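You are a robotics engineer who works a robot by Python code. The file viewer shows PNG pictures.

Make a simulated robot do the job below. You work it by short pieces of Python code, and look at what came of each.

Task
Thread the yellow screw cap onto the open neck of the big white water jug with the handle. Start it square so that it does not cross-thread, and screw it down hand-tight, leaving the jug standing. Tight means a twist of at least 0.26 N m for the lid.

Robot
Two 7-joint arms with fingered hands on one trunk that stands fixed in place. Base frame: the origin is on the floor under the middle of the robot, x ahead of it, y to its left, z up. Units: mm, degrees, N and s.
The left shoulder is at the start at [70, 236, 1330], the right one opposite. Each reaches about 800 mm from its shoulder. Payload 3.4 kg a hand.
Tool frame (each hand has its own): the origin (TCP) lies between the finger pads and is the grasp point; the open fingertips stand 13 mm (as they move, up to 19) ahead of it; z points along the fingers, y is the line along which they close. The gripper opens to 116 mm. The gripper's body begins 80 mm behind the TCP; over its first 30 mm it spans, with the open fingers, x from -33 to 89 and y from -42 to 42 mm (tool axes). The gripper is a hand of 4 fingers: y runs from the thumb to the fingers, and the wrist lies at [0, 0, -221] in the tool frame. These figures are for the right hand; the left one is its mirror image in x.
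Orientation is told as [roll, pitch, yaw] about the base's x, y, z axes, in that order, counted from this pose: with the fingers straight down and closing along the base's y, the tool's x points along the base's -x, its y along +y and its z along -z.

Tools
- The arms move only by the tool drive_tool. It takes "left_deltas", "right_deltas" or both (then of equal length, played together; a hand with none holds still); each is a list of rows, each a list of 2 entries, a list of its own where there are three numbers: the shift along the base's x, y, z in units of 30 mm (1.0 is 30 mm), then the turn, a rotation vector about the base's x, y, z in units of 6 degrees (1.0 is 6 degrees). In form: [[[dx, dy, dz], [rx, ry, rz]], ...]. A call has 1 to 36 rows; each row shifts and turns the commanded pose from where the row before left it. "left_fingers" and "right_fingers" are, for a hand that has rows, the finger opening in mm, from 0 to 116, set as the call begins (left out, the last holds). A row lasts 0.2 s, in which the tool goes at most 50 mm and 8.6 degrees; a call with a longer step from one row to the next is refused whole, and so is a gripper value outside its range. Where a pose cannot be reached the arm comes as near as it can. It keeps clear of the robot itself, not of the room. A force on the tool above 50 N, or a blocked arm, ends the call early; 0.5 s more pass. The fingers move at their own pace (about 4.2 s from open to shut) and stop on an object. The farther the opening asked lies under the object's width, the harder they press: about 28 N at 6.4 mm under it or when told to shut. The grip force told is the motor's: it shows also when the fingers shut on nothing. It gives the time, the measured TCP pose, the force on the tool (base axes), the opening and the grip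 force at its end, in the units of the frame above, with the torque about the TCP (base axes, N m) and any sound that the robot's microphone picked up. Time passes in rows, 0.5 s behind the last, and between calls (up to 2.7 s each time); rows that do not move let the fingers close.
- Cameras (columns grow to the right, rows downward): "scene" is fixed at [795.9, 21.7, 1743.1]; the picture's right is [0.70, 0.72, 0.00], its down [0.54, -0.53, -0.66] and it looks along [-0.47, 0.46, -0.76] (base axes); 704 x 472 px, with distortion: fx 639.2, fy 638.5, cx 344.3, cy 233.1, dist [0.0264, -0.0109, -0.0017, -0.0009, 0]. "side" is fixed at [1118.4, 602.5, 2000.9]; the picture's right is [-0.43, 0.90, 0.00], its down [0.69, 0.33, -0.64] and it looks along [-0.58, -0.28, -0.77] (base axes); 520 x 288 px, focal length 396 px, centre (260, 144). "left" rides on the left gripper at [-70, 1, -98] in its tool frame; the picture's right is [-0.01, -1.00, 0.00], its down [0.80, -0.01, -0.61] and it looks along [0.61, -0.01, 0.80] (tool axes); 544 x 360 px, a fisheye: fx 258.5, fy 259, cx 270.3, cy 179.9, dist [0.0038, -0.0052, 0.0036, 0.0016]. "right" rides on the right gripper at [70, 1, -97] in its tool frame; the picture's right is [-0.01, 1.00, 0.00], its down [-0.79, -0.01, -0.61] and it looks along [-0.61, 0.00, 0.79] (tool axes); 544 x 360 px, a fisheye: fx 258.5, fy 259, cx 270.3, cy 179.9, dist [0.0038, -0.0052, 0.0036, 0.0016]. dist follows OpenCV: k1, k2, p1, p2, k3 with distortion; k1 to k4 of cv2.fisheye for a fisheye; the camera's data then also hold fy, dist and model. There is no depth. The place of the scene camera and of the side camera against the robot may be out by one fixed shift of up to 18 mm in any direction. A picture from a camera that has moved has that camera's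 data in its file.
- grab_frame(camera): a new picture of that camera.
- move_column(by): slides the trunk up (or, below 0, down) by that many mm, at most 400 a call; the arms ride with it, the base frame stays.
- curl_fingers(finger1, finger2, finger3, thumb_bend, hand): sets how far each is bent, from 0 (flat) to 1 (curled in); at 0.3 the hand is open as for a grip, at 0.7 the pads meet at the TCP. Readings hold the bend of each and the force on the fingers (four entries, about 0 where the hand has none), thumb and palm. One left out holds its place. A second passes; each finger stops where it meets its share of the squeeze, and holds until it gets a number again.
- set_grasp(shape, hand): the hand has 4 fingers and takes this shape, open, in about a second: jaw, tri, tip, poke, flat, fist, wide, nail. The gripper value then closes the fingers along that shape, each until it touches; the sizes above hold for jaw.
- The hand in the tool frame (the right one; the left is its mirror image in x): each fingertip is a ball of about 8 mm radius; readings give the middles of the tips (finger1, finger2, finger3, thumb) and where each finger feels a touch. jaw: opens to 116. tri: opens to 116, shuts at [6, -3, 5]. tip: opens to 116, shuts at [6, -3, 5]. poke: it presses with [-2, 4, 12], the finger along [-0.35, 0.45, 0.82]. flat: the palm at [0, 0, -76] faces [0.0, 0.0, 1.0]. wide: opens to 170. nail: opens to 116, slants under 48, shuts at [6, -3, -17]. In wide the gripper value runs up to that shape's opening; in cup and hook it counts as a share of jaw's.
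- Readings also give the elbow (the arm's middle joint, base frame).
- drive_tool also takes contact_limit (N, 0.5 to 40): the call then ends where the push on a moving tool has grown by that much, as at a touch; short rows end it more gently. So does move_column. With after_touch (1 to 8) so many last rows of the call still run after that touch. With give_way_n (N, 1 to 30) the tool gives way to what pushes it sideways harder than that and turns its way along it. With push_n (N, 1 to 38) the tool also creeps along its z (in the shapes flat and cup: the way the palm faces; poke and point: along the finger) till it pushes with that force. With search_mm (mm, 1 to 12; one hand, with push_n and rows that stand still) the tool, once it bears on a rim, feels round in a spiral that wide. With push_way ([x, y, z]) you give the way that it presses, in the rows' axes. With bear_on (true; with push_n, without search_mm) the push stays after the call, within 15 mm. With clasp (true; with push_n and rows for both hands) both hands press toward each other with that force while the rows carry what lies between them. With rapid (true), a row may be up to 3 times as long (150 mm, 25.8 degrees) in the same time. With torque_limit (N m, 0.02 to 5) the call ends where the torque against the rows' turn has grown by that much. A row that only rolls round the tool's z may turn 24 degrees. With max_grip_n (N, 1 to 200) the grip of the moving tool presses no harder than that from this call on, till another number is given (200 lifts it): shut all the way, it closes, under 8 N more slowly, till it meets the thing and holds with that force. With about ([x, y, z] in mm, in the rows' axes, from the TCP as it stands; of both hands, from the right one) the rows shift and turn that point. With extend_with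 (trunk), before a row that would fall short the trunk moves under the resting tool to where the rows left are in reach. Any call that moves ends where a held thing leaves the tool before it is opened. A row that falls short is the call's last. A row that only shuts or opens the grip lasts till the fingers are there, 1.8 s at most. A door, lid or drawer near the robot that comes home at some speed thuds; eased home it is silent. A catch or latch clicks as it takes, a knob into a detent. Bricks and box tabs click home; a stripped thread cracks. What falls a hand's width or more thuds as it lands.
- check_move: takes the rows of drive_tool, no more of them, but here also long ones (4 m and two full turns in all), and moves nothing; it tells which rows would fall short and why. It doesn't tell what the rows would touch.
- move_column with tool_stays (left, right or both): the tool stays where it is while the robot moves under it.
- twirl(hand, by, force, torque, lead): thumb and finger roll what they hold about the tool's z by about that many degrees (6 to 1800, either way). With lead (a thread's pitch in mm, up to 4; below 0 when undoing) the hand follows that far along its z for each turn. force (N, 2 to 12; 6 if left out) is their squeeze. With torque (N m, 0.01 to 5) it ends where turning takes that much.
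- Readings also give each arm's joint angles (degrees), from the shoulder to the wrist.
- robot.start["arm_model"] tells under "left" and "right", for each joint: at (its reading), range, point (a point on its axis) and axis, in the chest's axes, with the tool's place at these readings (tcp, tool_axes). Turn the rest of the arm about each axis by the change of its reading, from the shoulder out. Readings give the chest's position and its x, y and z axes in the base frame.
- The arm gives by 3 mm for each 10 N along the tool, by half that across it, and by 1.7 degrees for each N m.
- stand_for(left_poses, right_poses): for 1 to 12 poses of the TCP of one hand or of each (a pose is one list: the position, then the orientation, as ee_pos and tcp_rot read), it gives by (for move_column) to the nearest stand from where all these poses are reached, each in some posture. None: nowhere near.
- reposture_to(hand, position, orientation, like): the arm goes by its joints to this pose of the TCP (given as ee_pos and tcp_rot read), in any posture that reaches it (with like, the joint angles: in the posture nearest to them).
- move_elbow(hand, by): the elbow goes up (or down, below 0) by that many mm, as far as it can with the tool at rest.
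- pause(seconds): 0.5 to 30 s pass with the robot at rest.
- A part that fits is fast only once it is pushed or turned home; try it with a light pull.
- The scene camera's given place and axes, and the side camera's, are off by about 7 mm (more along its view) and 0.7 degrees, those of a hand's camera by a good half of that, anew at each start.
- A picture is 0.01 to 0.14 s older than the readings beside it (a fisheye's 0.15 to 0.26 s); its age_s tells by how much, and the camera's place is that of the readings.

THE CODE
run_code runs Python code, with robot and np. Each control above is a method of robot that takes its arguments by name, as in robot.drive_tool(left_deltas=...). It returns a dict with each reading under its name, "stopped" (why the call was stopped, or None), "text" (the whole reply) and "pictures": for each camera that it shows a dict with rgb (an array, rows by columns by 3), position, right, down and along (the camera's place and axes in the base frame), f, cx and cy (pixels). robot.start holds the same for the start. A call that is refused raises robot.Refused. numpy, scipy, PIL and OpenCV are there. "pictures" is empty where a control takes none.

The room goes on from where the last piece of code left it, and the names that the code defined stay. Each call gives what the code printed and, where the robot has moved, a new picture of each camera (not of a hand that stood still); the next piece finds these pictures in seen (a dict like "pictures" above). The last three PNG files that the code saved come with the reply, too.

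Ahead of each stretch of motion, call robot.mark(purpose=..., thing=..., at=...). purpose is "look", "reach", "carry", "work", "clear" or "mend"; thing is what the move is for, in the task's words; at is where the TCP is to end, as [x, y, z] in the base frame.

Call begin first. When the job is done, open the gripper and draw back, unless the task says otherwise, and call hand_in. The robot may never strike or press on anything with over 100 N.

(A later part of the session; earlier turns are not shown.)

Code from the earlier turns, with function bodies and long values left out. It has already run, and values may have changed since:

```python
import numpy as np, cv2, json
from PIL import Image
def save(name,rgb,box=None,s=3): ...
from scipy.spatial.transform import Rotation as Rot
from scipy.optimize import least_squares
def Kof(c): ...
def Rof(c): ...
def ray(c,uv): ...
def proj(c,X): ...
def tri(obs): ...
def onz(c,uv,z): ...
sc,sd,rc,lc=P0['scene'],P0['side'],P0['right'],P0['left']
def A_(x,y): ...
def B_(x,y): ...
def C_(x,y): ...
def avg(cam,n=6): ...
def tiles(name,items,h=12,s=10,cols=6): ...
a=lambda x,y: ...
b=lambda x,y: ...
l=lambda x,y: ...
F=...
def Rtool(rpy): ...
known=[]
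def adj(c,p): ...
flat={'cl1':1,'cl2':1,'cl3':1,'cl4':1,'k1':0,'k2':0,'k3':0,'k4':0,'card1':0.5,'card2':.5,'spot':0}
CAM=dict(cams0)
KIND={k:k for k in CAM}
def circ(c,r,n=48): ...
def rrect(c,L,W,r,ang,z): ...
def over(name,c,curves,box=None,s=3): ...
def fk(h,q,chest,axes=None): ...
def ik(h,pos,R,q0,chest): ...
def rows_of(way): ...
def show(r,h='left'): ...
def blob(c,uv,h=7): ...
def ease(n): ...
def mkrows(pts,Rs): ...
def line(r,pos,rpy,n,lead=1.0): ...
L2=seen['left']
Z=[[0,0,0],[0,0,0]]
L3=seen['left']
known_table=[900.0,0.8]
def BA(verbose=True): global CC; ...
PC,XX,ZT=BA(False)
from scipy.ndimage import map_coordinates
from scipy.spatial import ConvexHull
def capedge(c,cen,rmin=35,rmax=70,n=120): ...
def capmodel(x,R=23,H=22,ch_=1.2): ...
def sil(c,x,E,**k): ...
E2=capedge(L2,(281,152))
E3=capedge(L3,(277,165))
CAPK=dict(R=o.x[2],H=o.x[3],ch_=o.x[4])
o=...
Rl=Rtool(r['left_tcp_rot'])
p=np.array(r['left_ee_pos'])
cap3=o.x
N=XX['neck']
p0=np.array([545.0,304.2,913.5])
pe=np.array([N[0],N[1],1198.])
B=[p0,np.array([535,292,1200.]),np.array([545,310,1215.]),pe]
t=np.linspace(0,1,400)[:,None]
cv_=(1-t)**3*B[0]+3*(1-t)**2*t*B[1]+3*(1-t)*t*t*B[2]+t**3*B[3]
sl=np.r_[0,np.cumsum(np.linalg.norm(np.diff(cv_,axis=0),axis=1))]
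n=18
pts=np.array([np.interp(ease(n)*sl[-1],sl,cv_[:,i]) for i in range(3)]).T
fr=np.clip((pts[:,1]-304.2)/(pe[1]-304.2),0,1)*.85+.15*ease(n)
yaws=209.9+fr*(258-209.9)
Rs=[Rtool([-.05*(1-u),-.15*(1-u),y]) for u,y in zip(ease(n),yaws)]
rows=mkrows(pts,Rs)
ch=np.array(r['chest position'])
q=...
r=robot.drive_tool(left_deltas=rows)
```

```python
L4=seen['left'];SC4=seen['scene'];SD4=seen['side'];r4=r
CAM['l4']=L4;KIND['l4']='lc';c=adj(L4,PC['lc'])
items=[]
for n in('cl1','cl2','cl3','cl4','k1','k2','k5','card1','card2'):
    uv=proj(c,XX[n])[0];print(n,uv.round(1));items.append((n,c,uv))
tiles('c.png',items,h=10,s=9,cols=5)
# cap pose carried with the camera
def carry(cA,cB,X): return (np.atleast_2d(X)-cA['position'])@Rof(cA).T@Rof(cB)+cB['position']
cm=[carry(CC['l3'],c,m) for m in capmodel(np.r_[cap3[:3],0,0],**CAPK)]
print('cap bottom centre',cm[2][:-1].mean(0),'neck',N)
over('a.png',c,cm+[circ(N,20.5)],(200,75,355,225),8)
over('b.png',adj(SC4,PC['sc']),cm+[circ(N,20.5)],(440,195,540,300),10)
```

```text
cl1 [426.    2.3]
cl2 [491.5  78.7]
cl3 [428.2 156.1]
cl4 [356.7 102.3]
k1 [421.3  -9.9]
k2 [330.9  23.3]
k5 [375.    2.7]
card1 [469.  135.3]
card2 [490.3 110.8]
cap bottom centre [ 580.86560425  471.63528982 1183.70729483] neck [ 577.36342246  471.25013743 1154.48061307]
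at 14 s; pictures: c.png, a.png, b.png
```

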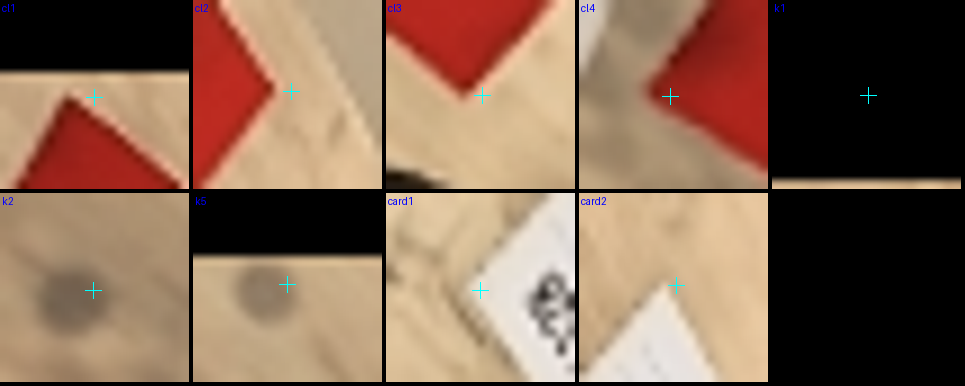

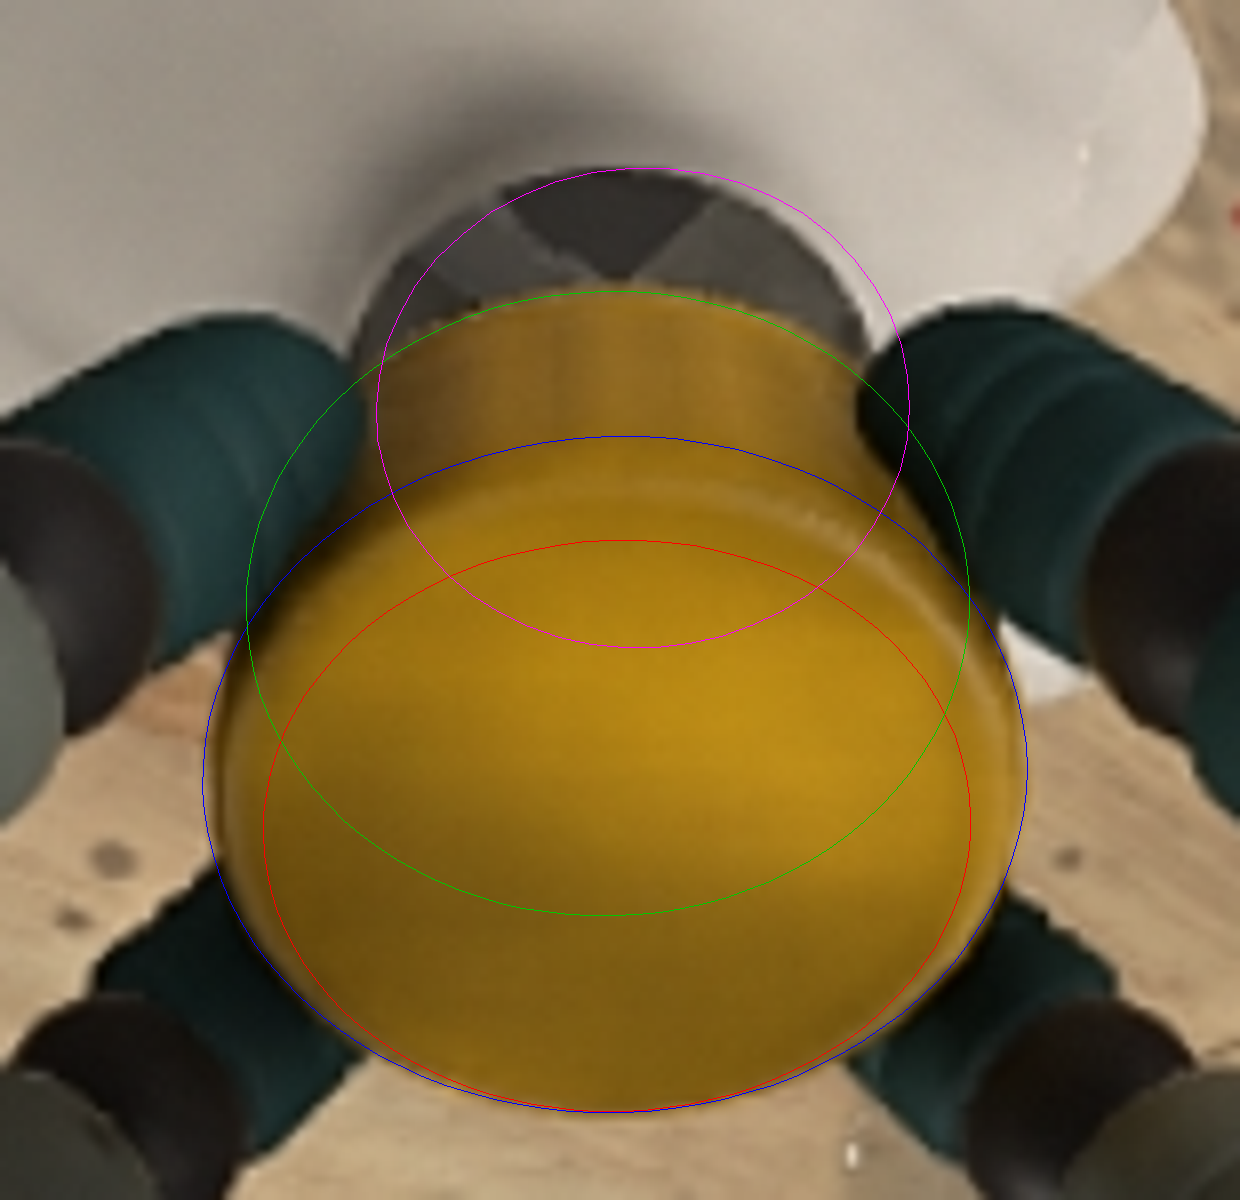

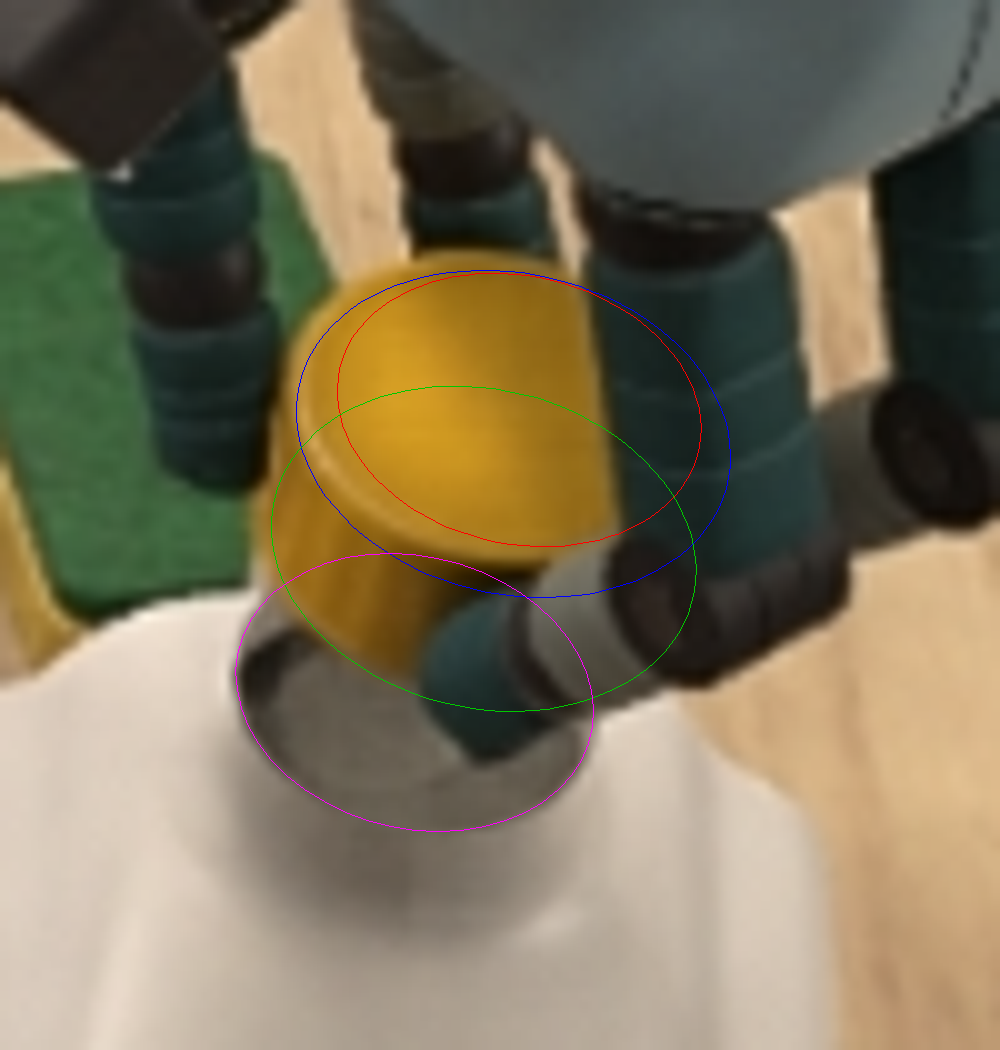

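```python
for n,off in(('cl1',(-27,-2)),('cl2',(-7,-3)),('cl3',(-18,3)),('cl4',(-25,-2)),('card1',(-15,0)),('card2',(-9,-1))):
    F[n]['l4']=tuple(proj(c,XX[n])[0]+np.array(off)/9)
F['k2']['l4']=blob(L4,(328,24),7)
g_=L4['rgb'].astype(float).mean(2);E=[]
cen=np.array([275.5,125.5])
for t in np.radians(np.linspace(-160,-20,40)):
    rr=np.arange(26.5,37,.1);v=map_coordinates(g_,[cen[1]+rr*np.sin(t),cen[0]+rr*np.cos(t)],order=3);i=np.argmax(v[10:]-v[:-10])+5
    E.append(cen+rr[i]*np.array([np.cos(t),np.sin(t)]))
E=np.array(E)
def fitc(c,E,z):
    W=np.array([onz(c,e,z) for e in E]);o=least_squares(lambda v:np.hypot(*(W[:,:2]-v[:2]).T)-v[2],[577,471,20],loss='soft_l1',f_scale=.2);return o.x,o.fun.std()
f_,s_=fitc(c,E,N[2]);print(f_,s_)
F['neck']['l4']=tuple(proj(c,[f_[0],f_[1],N[2]])[0])
PC,XX,ZT=BA(False);N=XX['neck'];c=CC['l4']
print(fitc(c,E,N[2]))
o=least_squares(lambda v:sil(CC['l3'],np.r_[v,0,0],E3,**CAPK),[546,304,922],loss='soft_l1',f_scale=.3);print(o.x)
cm=[carry(CC['l3'],c,m) for m in capmodel(np.r_[o.x,0,0],**CAPK)]
print('cap bottom centre',cm[2][:-1].mean(0),'top',cm[0][:-1].mean(0),'neck',N)
over('a.png',c,cm+[circ(N,20.3)],(200,75,355,225),8)
over('b.png',adj(SC4,PC['sc']),cm+[circ(N,20.3)],(440,195,540,300),10)
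over('c.png',adj(SD4,PC['sd']),cm+[circ(N,20.3)],(275,155,335,215),14)
```

```text
[579.903329   471.16051117  20.89024317] 0.09891779162012745
cost 35.958613878893374 227 table 899.0693337844932 1.0933196442273392
sc [ 7.34 -9.18 10.79  0.24 -0.46 -0.59]
sd [14.94  6.81 -6.43 -0.    0.35  0.2 ]
rc [ 3.31 -0.81  0.06 -0.01 -0.16 -0.26]
lc [-2.77  3.63 -2.64 -0.36 -0.1  -0.11]
view lc [-0.34  0.23  0.46 -0.03  0.06  0.05]
view l1 [ 0.04  0.44  0.1   0.04 -0.    0.  ]
view l2 [-2.07 -0.55 -0.29 -0.01  0.02 -0.01]
view l3 [ 0.14  0.16 -0.11  0.01 -0.02  0.01]
view l4 [ 1.63 -0.15 -0.26 -0.03 -0.09 -0.06]
cap [546.2 303.9 920.7] [0.8 0.8 1.2] {'sc': [-0.0, 0.1], 'sd': [0.1, -0.1], 'rc': [0.3, -0.2], 'l1': [0.1, 0.1], 'l2': [-0.1, -0.0]}
neck [ 577.7  471.6 1154.7] [0.9 1.  1.2] {'sc': [-0.1, 0.0], 'sd': [0.1, 0.1], 'rc': [0.1, 0.0], 'l4': [-0.0, -0.0]}
(array([577.67107131, 471.66720071,  20.90068425]), np.float64(0.09869326792407608))
[545.85736979 304.17462552 923.58375586]
cap bottom centre [ 578.57507355  472.31504564 1183.94934293] top [ 578.60556287  472.11078864 1207.90548534] neck [ 577.67609424  471.62347044 1154.73536239]
at 14 s; pictures: a.png, b.png, c.png
```

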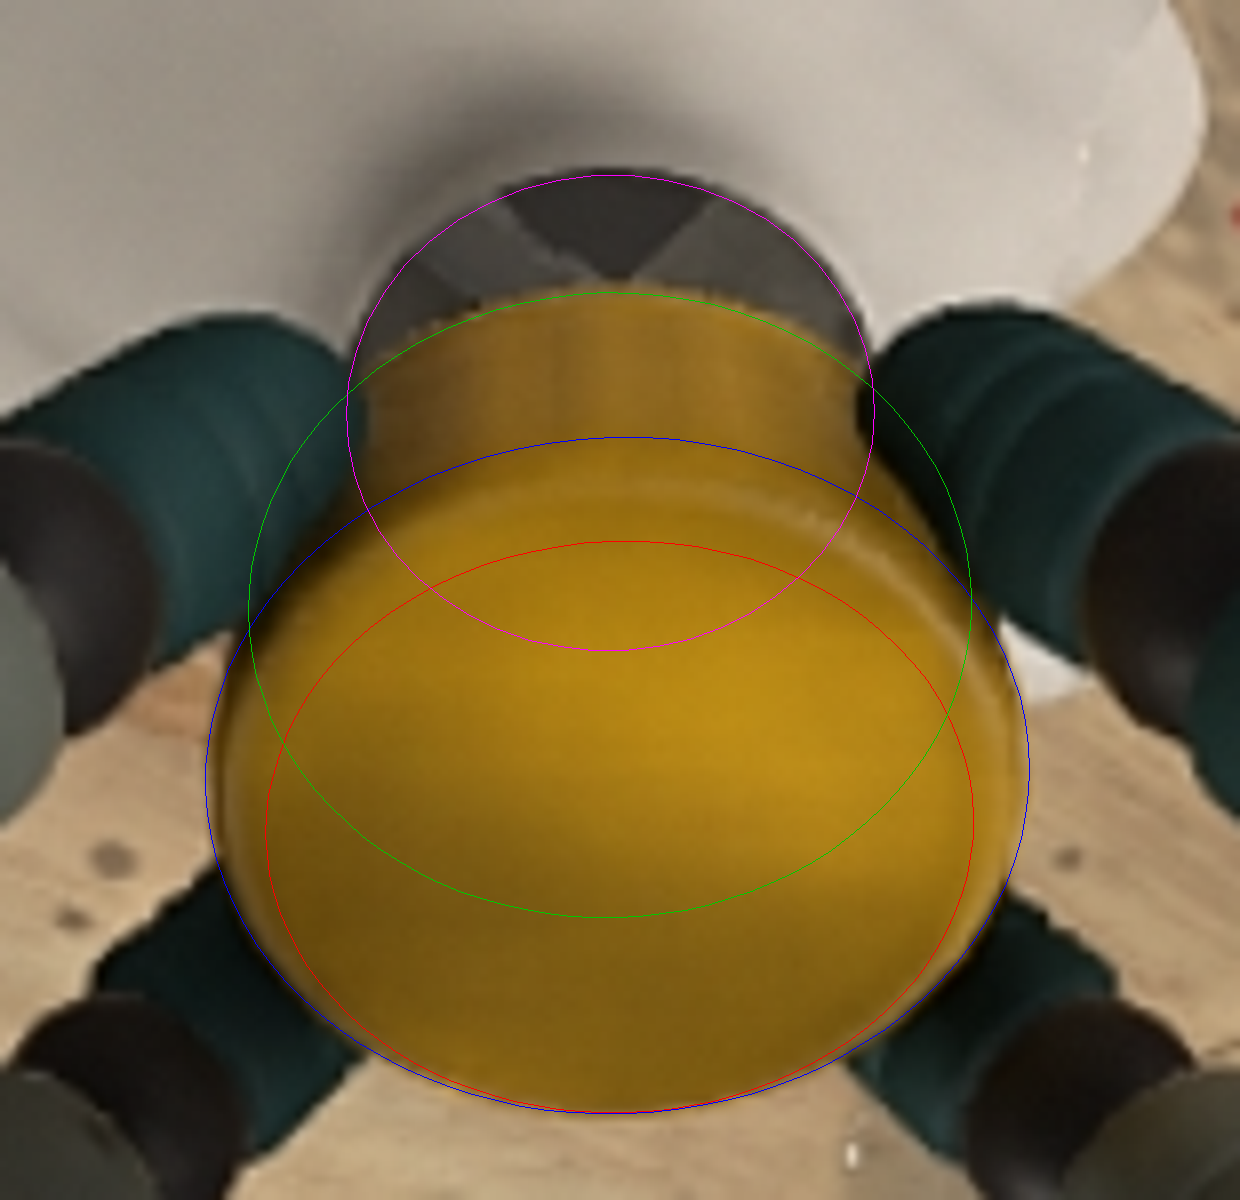

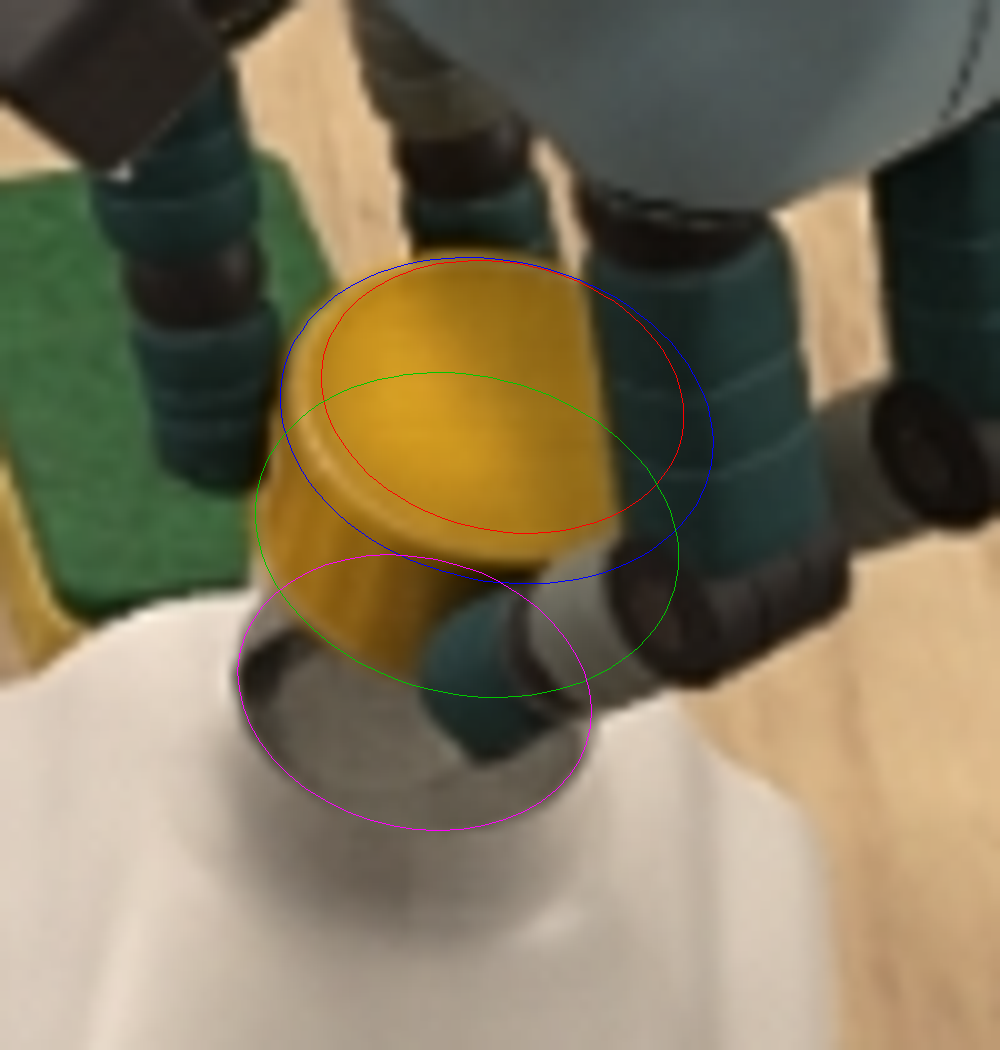

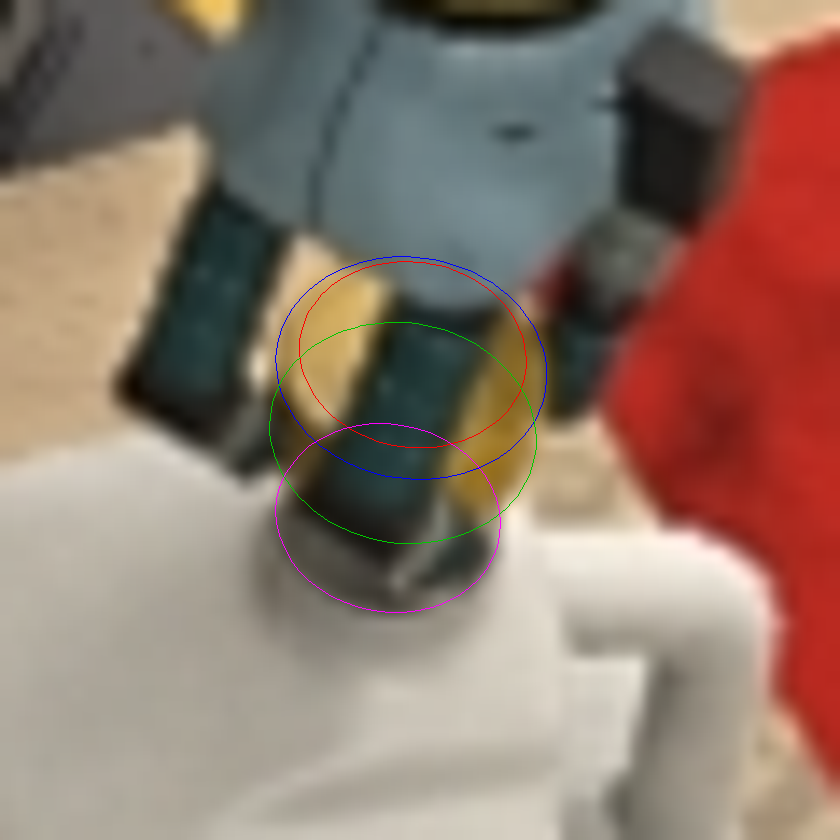

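```python
robot.mark(purpose='carry',thing='yellow screw cap',at=[577.7,471.0,1155])
rows=[[[-.7/5/30,-.4/5/30,-5/30],[0,0,0]]]*5+[[[0,0,-1.7/30],[0,0,0]]]*16
r=robot.drive_tool(left_deltas=rows,contact_limit=3);show(r)
```

```text
stopped: stopped in row 12 (left hand): the force on the tool changed by as much as was asked; the commanded pose now lies on the row's line, as far along as the tool got
t: 17.2
left_ee_pos: [577.6, 470.8, 1165.2]
left_tcp_rot: [-0.1, 0.1, -102.1]
left_contact_force: [-2.7, 0.3, 0.4]
left_wrist_torque: [-0.07, -0.07, 0.04]
left_opening: 30.7
left_finger_force: 27.8
left_shape: jaw
left_bend: [0.61, 0.62, 0.62, 0.59]
left_finger forces: [28.3, 27.3, 28.9, 0.0, 32.9, 0.0]
left_fingertips: [[-19.5, 21.3, 3.7], [19.1, 20.1, 4.2], [18.8, -19.7, 3.9], [-19.7, -20.9, 3.5]]
left_touch: [[-14.4, 18.5, 4.0], [16.4, 16.3, 4.4], [14.8, -18.0, 4.0], [-16.8, -17.9, 3.8]]
left_joint angles: [90.3, 46.5, -74.8, 42.6, -101.6, 100.5, 163.1]
left_elbow: [277.1, 414.5, 1338.0]
left joints allow a turn about the tool's z of: [330.0, -10.0]
trunk travel left (down, up): [-837.0, 103.0]
chest position: [2.9, 1.9, 1330.2]
stopped in row 12 (left hand): the force on the tool changed by as much as was asked; the commanded pose now lies on the row's line, as far along as the tool got
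at 17 s; pictures: scene, left, side
```

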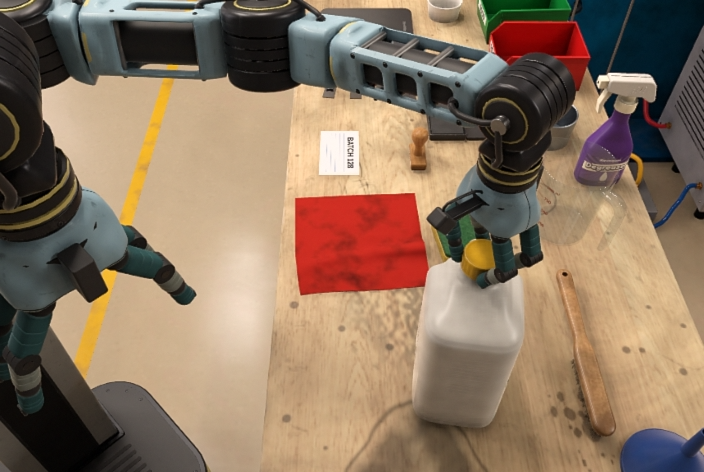

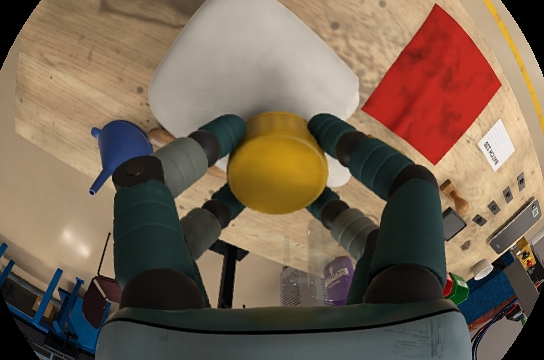

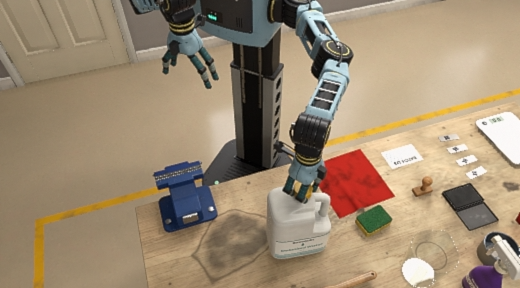

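```python
L5=seen['left'];SC5=seen['scene'];SD5=seen['side'];r5=r
def pair(name,ims,box,s):
    ims=[Image.fromarray(i['rgb']).crop(box) for i in ims];w,h=ims[0].size
    out=Image.new('RGB',(int(w*s)*len(ims),int(h*s)))
    for i,im in enumerate(ims): out.paste(im.resize((int(w*s),int(h*s)),Image.BICUBIC),(int(w*s)*i,0))
    out.save(name)
def diff(name,A,B,box,s):
    d=np.clip(128+2*(B['rgb'].astype(float)-A['rgb']),0,255);save(name,d,box,s)
pair('a.png',[L4,L5],(210,85,345,225),6)
diff('b.png',sc,SC5,(390,215,550,440),4)
over('c.png',adj(SC5,PC['sc']),[circ(N+[0,0,-3],23),circ(N+[0,0,19],22)],(440,215,540,305),10)
```

```text
at 17 s; pictures: a.png, b.png, c.png
```

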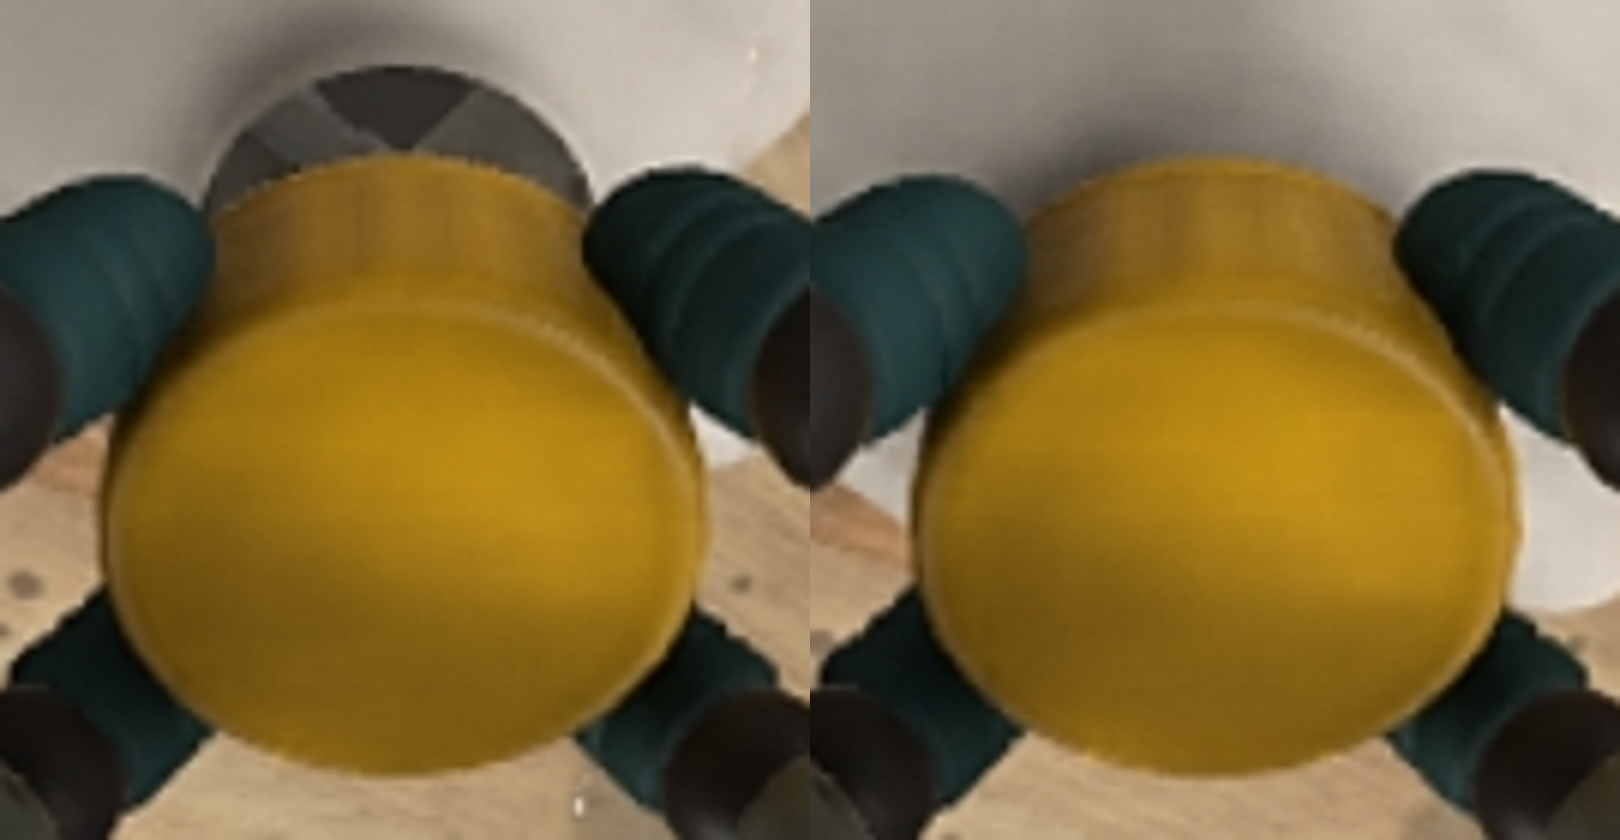

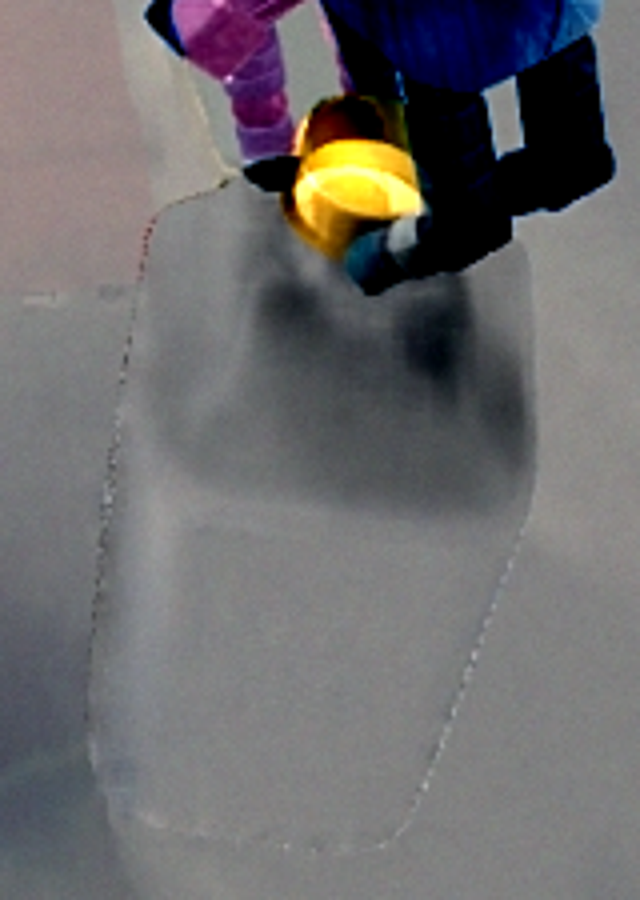

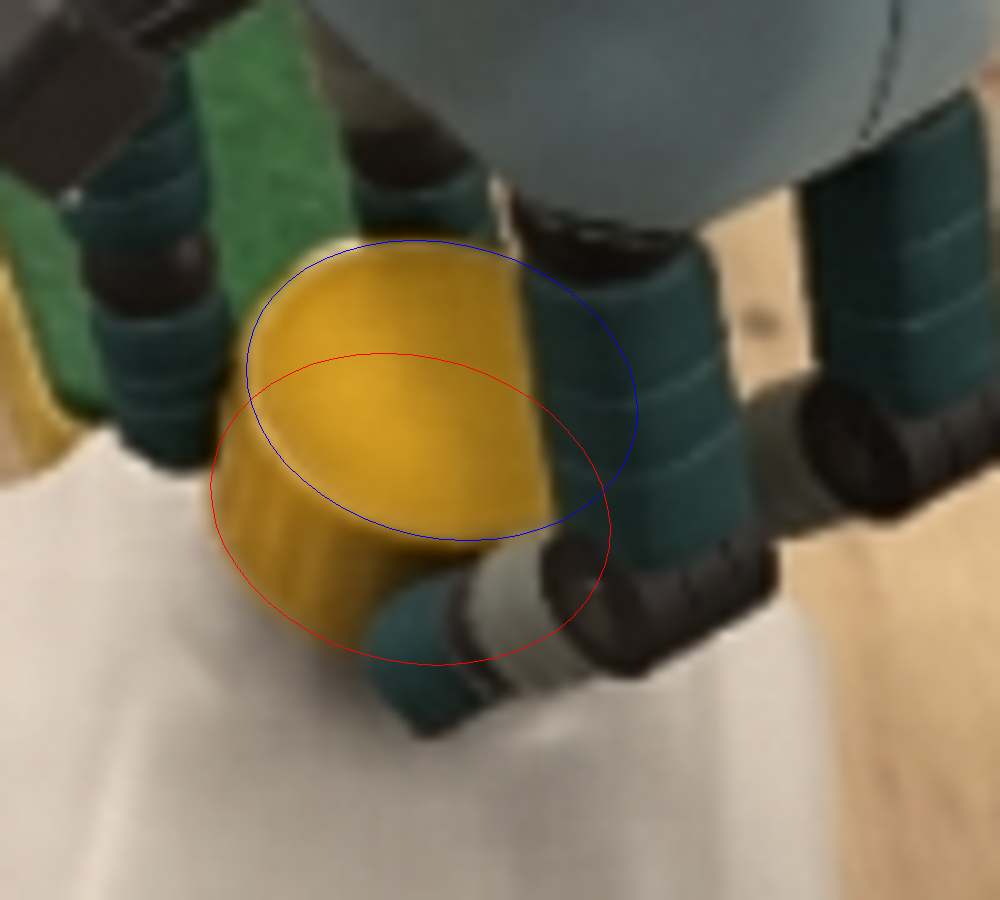

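```python
robot.mark(purpose='work',thing='yellow screw cap',at=[577.2,471.0,1157])
r=robot.drive_tool(left_deltas=[[[-.5/30,0,0],[0,0,0]]]+[Z]*5,push_n=6);show(r)
```

```text
stopped: None
t: 19.0
left_ee_pos: [577.5, 470.7, 1164.9]
left_tcp_rot: [0.0, 0.1, -102.0]
left_contact_force: [0.7, 2.8, 5.4]
left_mean force: [1.01, 2.45, 5.91]
left_wrist_torque: [0.0, -0.04, -0.01]
left_opening: 30.8
left_finger_force: 27.8
left_shape: jaw
left_bend: [0.61, 0.62, 0.62, 0.59]
left_finger forces: [28.1, 29.9, 30.5, 0.0, 33.1, 0.1]
left_fingertips: [[-19.3, 22.3, 4.7], [19.1, 20.1, 4.2], [18.8, -19.7, 3.9], [-19.1, -20.8, 2.8]]
left_touch: [[-15.9, 18.4, 3.0], [16.0, 15.6, 4.1], [14.9, -17.1, 3.7], [-17.2, -18.0, 3.2]]
left_joint angles: [90.2, 46.7, -74.7, 43.1, -101.5, 100.4, 163.3]
left_elbow: [279.6, 417.8, 1335.6]
left joints allow a turn about the tool's z of: [330.0, -10.0]
trunk travel left (down, up): [-837.0, 103.0]
chest position: [3.0, 2.1, 1330.3]
at 19 s; pictures: scene, side
```

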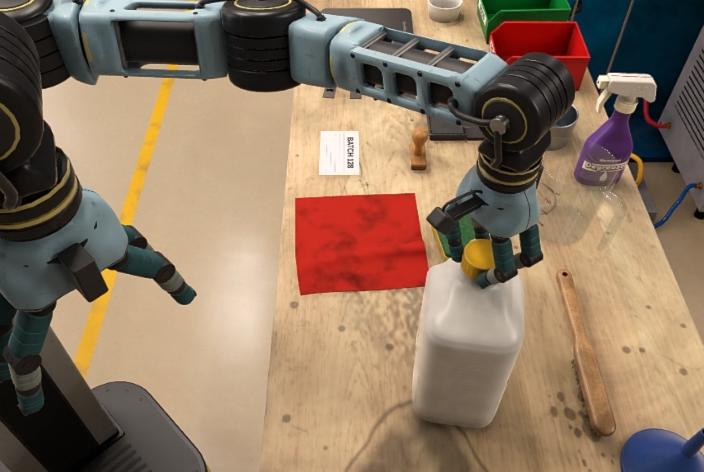

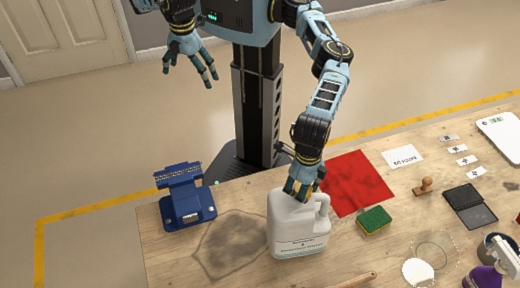

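```python
robot.mark(purpose='work',thing='yellow screw cap',at=[577.5,471.0,1161])
def turnrows(n,step,sh=(0,0,0)):
    return [[(np.array(sh)/30/n).tolist(),[0,0,-step/6]] for _ in range(n)]
r=robot.drive_tool(left_deltas=turnrows(12,10,(0.1,0.3,0)),push_n=6,torque_limit=0.15);show(r)
```

```text
stopped: None
t: 22.1
left_ee_pos: [577.6, 469.3, 1163.6]
left_tcp_rot: [-0.1, 0.1, 138.5]
left_contact_force: [-0.6, -0.7, 6.3]
left_wrist_torque: [0.01, -0.01, 0.03]
left_opening: 30.6
left_finger_force: 27.9
left_shape: jaw
left_bend: [0.61, 0.62, 0.62, 0.59]
left_finger forces: [28.5, 30.1, 30.7, 0.0, 34.8, 0.0]
left_fingertips: [[-19.3, 22.3, 4.7], [19.1, 20.1, 4.2], [18.8, -19.7, 3.9], [-18.8, -21.8, 3.2]]
left_touch: [[-15.0, 18.1, 3.4], [16.4, 15.7, 3.4], [15.3, -17.4, 3.6], [-16.5, -18.5, 2.6]]
left_joint angles: [90.9, 47.1, -77.1, 43.3, -99.5, 99.5, 43.9]
left_elbow: [274.9, 416.6, 1341.2]
left joints allow a turn about the tool's z of: [210.0, -130.0]
trunk travel left (down, up): [-837.0, 103.0]
chest position: [3.9, 1.3, 1330.7]
at 22 s; pictures: scene, left, side
```

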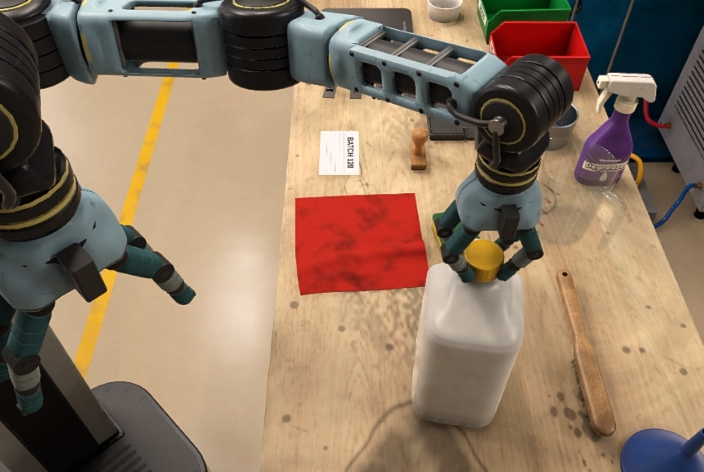

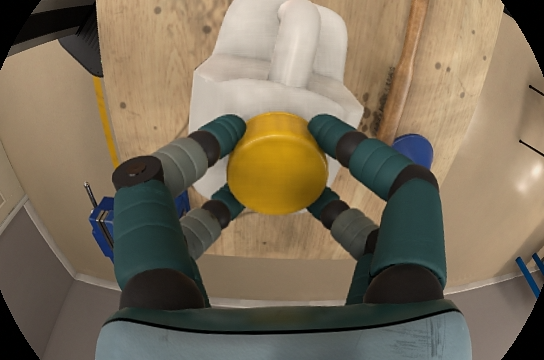

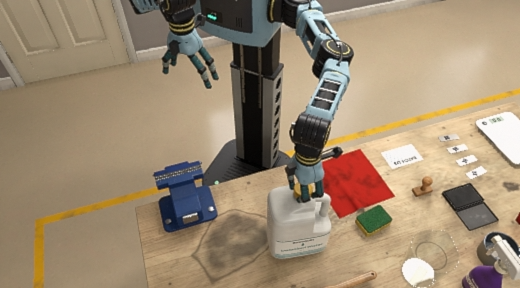

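```python
SC6=seen['scene'];L6=seen['left'];r6=r
r=robot.drive_tool(left_deltas=turnrows(11,10)+turnrows(15,6),push_n=6,torque_limit=0.15);show(r)
```

```text
stopped: stopped in row 17 (left hand): the torque grew by the amount asked; the commanded pose is now the measured one
t: 26.0
left_ee_pos: [576.8, 472.3, 1163.2]
left_tcp_rot: [-0.2, -0.1, 1.7]
left_contact_force: [-0.3, 0.5, 0.7]
left_wrist_torque: [-0.02, -0.05, -0.23]
left_opening: 30.5
left_finger_force: 28.0
left_shape: jaw
left_bend: [0.61, 0.62, 0.62, 0.59]
left_finger forces: [32.3, 30.3, 36.2, 0.0, 36.6, 0.0]
left_fingertips: [[-19.3, 22.3, 4.7], [19.1, 20.1, 4.2], [18.8, -19.7, 3.9], [-18.6, -22.4, 3.8]]
left_touch: [[-15.0, 18.1, 4.3], [14.7, 17.3, 3.9], [15.1, -16.5, 3.8], [-16.9, -18.1, 4.5]]
left_joint angles: [91.9, 47.3, -79.4, 43.3, -97.8, 98.8, -92.8]
left_elbow: [274.7, 416.6, 1341.2]
left joints allow a turn about the tool's z of: [80.0, -260.0]
trunk travel left (down, up): [-837.0, 103.0]
chest position: [3.5, 1.8, 1330.2]
stopped in row 17 (left hand): the torque grew by the amount asked; the commanded pose is now the measured one
at 26 s; pictures: scene, left, side
```

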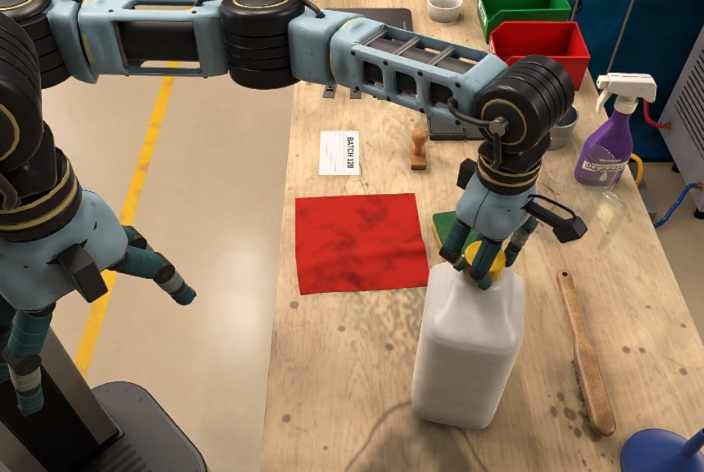

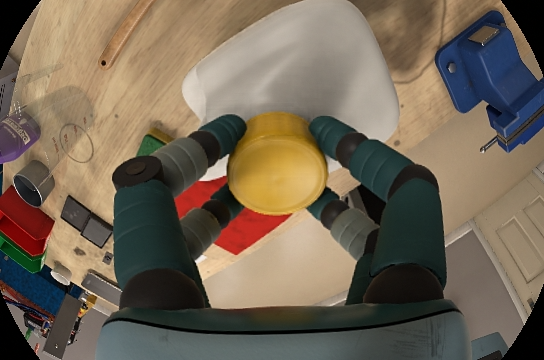

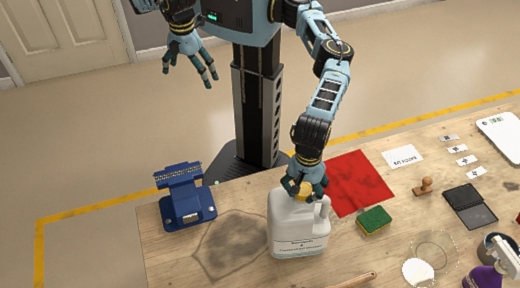

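```python
SC7=seen['scene'];SD7=seen['side'];L7=seen['left'];r7=r
def diffs(name,prs,box,s):
    pair(name,[{'rgb':np.clip(128+2*(B['rgb'].astype(float)-A['rgb']),0,255).astype(np.uint8)} for A,B in prs],box,s)
diffs('a.png',[(sc,SC6),(sc,SC7)],(390,215,550,440),4)
pair('b.png',[sc,SC7],(400,230,540,440),5)
pair('c.png',[L5,L6,L7],(210,85,345,225),4)
```

```text
at 26 s; pictures: a.png, b.png, c.png
```

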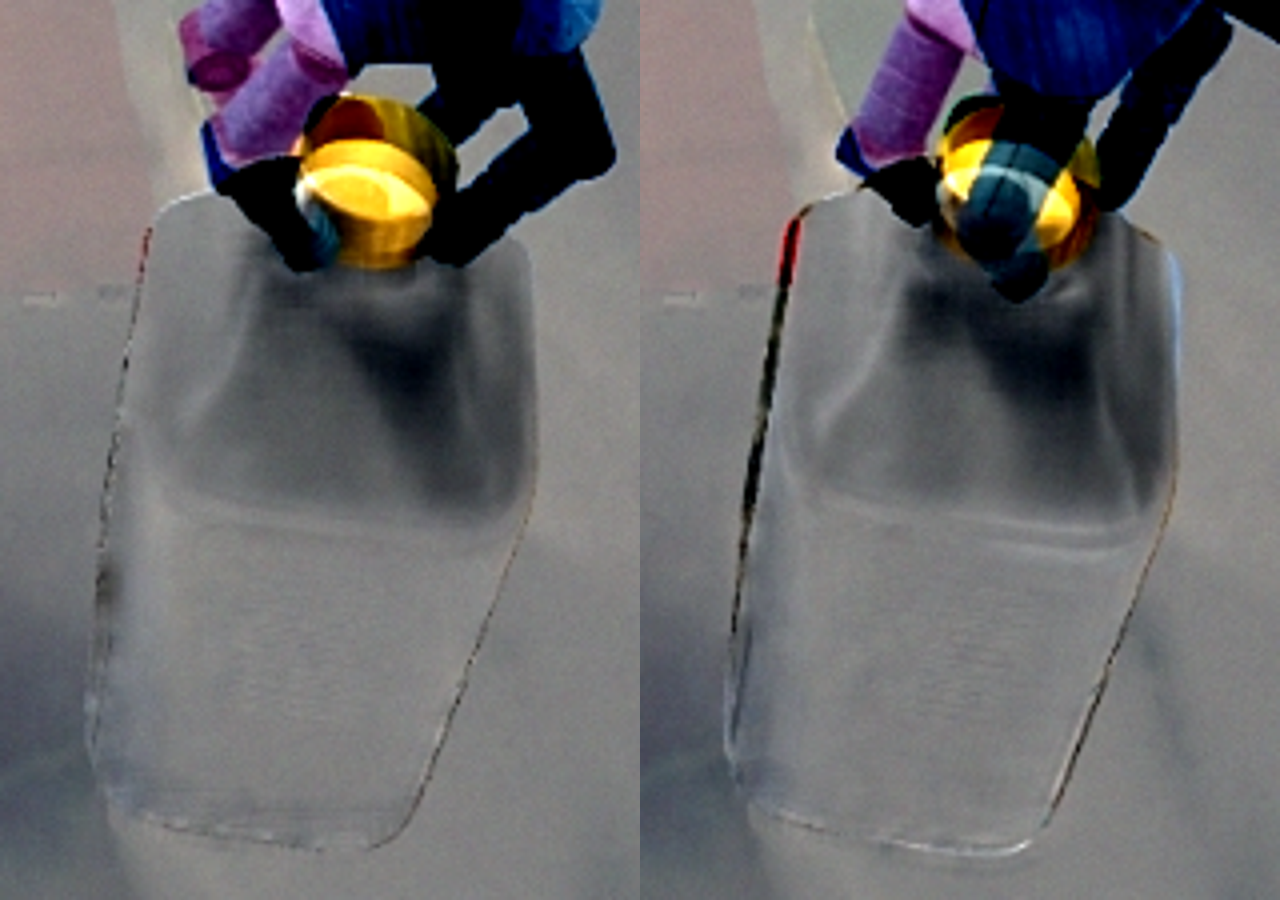

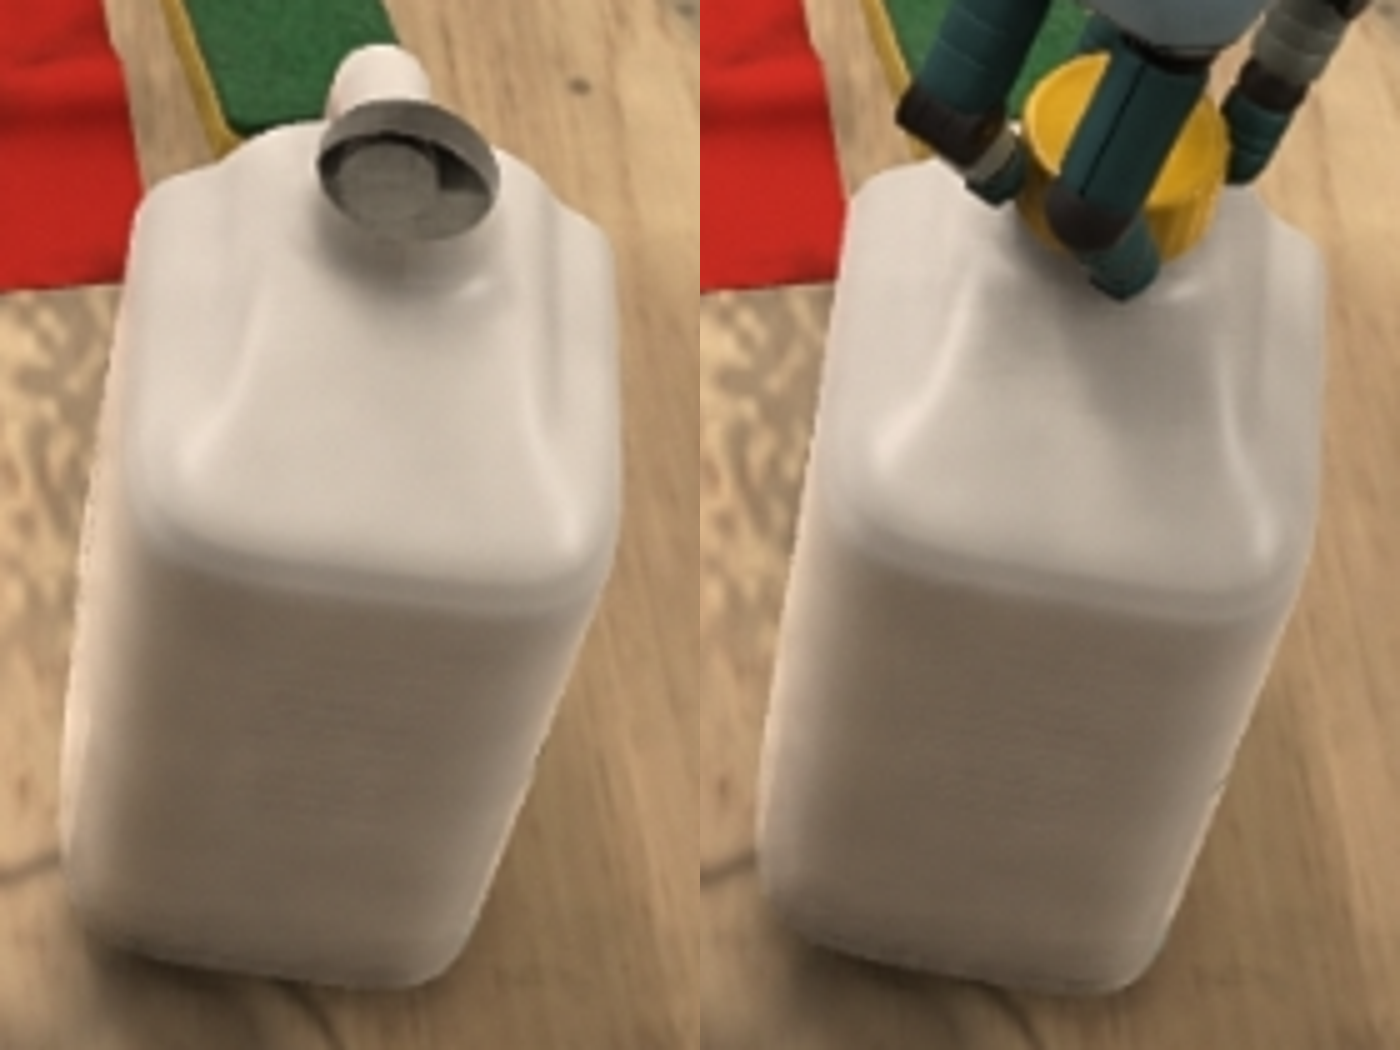

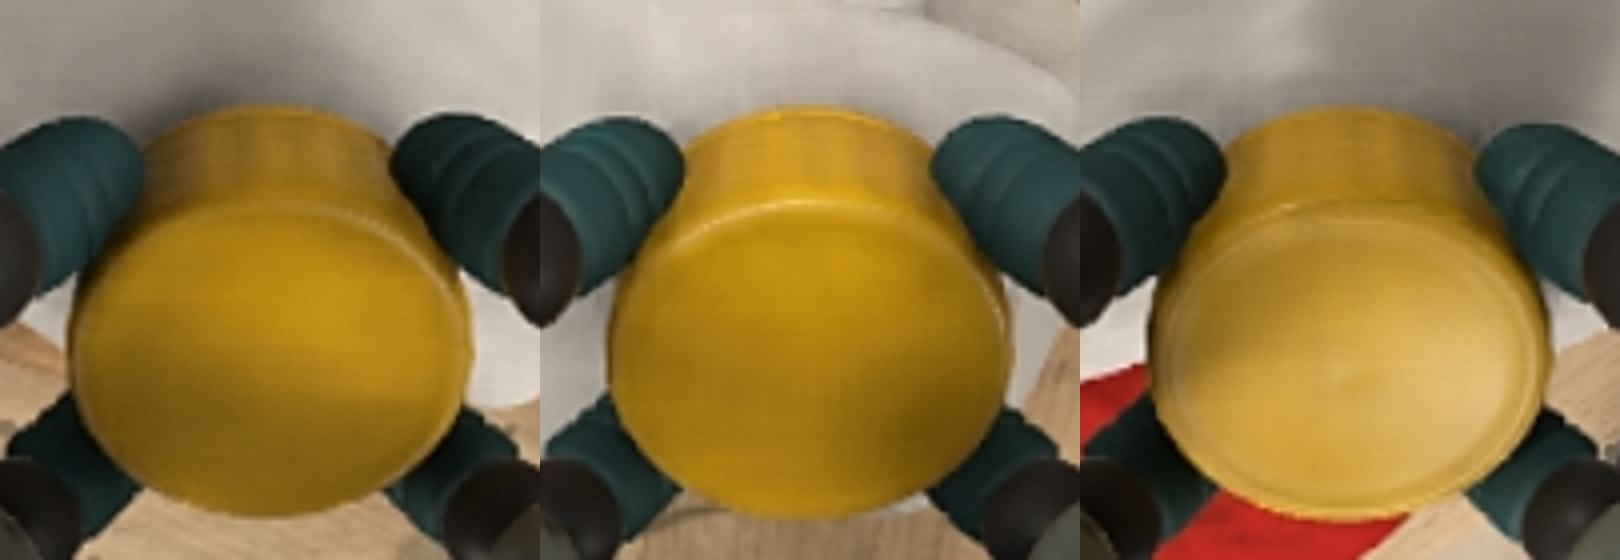

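```python
robot.mark(purpose='work',thing='yellow screw cap',at=[577.2,471.5,1162])
r=robot.drive_tool(left_deltas=[Z,Z]+turnrows(3,.5),push_n=15);show(r)
R8=robot.grab_frame(camera='right')['pictures']['right']
SC8=robot.grab_frame(camera='scene')['pictures']['scene']
diffs('a.png',[(SC7,SC8)],(390,215,550,440),4)
pair('b.png',[rc,R8],(455,130,535,210),9)
```

```text
stopped: None
t: 27.6
left_ee_pos: [576.8, 470.9, 1161.6]
left_tcp_rot: [-0.1, -0.3, 0.4]
left_contact_force: [1.8, 1.4, 14.7]
left_wrist_torque: [-0.01, -0.04, -0.01]
left_opening: 31.1
left_finger_force: 27.9
left_shape: jaw
left_bend: [0.61, 0.62, 0.62, 0.59]
left_finger forces: [33.1, 31.8, 32.5, 0.1, 35.3, 0.0]
left_fingertips: [[-19.3, 22.5, 4.5], [19.4, 20.1, 3.8], [18.3, -20.1, 3.0], [-18.8, -22.0, 4.3]]
left_touch: [[-15.1, 18.1, 4.2], [16.5, 17.0, 3.1], [14.5, -16.5, 3.1], [-16.1, -18.1, 4.2]]
left_joint angles: [91.6, 47.3, -79.4, 43.1, -97.8, 98.4, -94.3]
left_elbow: [274.7, 416.6, 1341.2]
left joints allow a turn about the tool's z of: [70.0, -260.0]
trunk travel left (down, up): [-837.0, 103.0]
chest position: [3.1, 1.3, 1330.0]
at 28 s; pictures: scene, side, a.png, b.png
```

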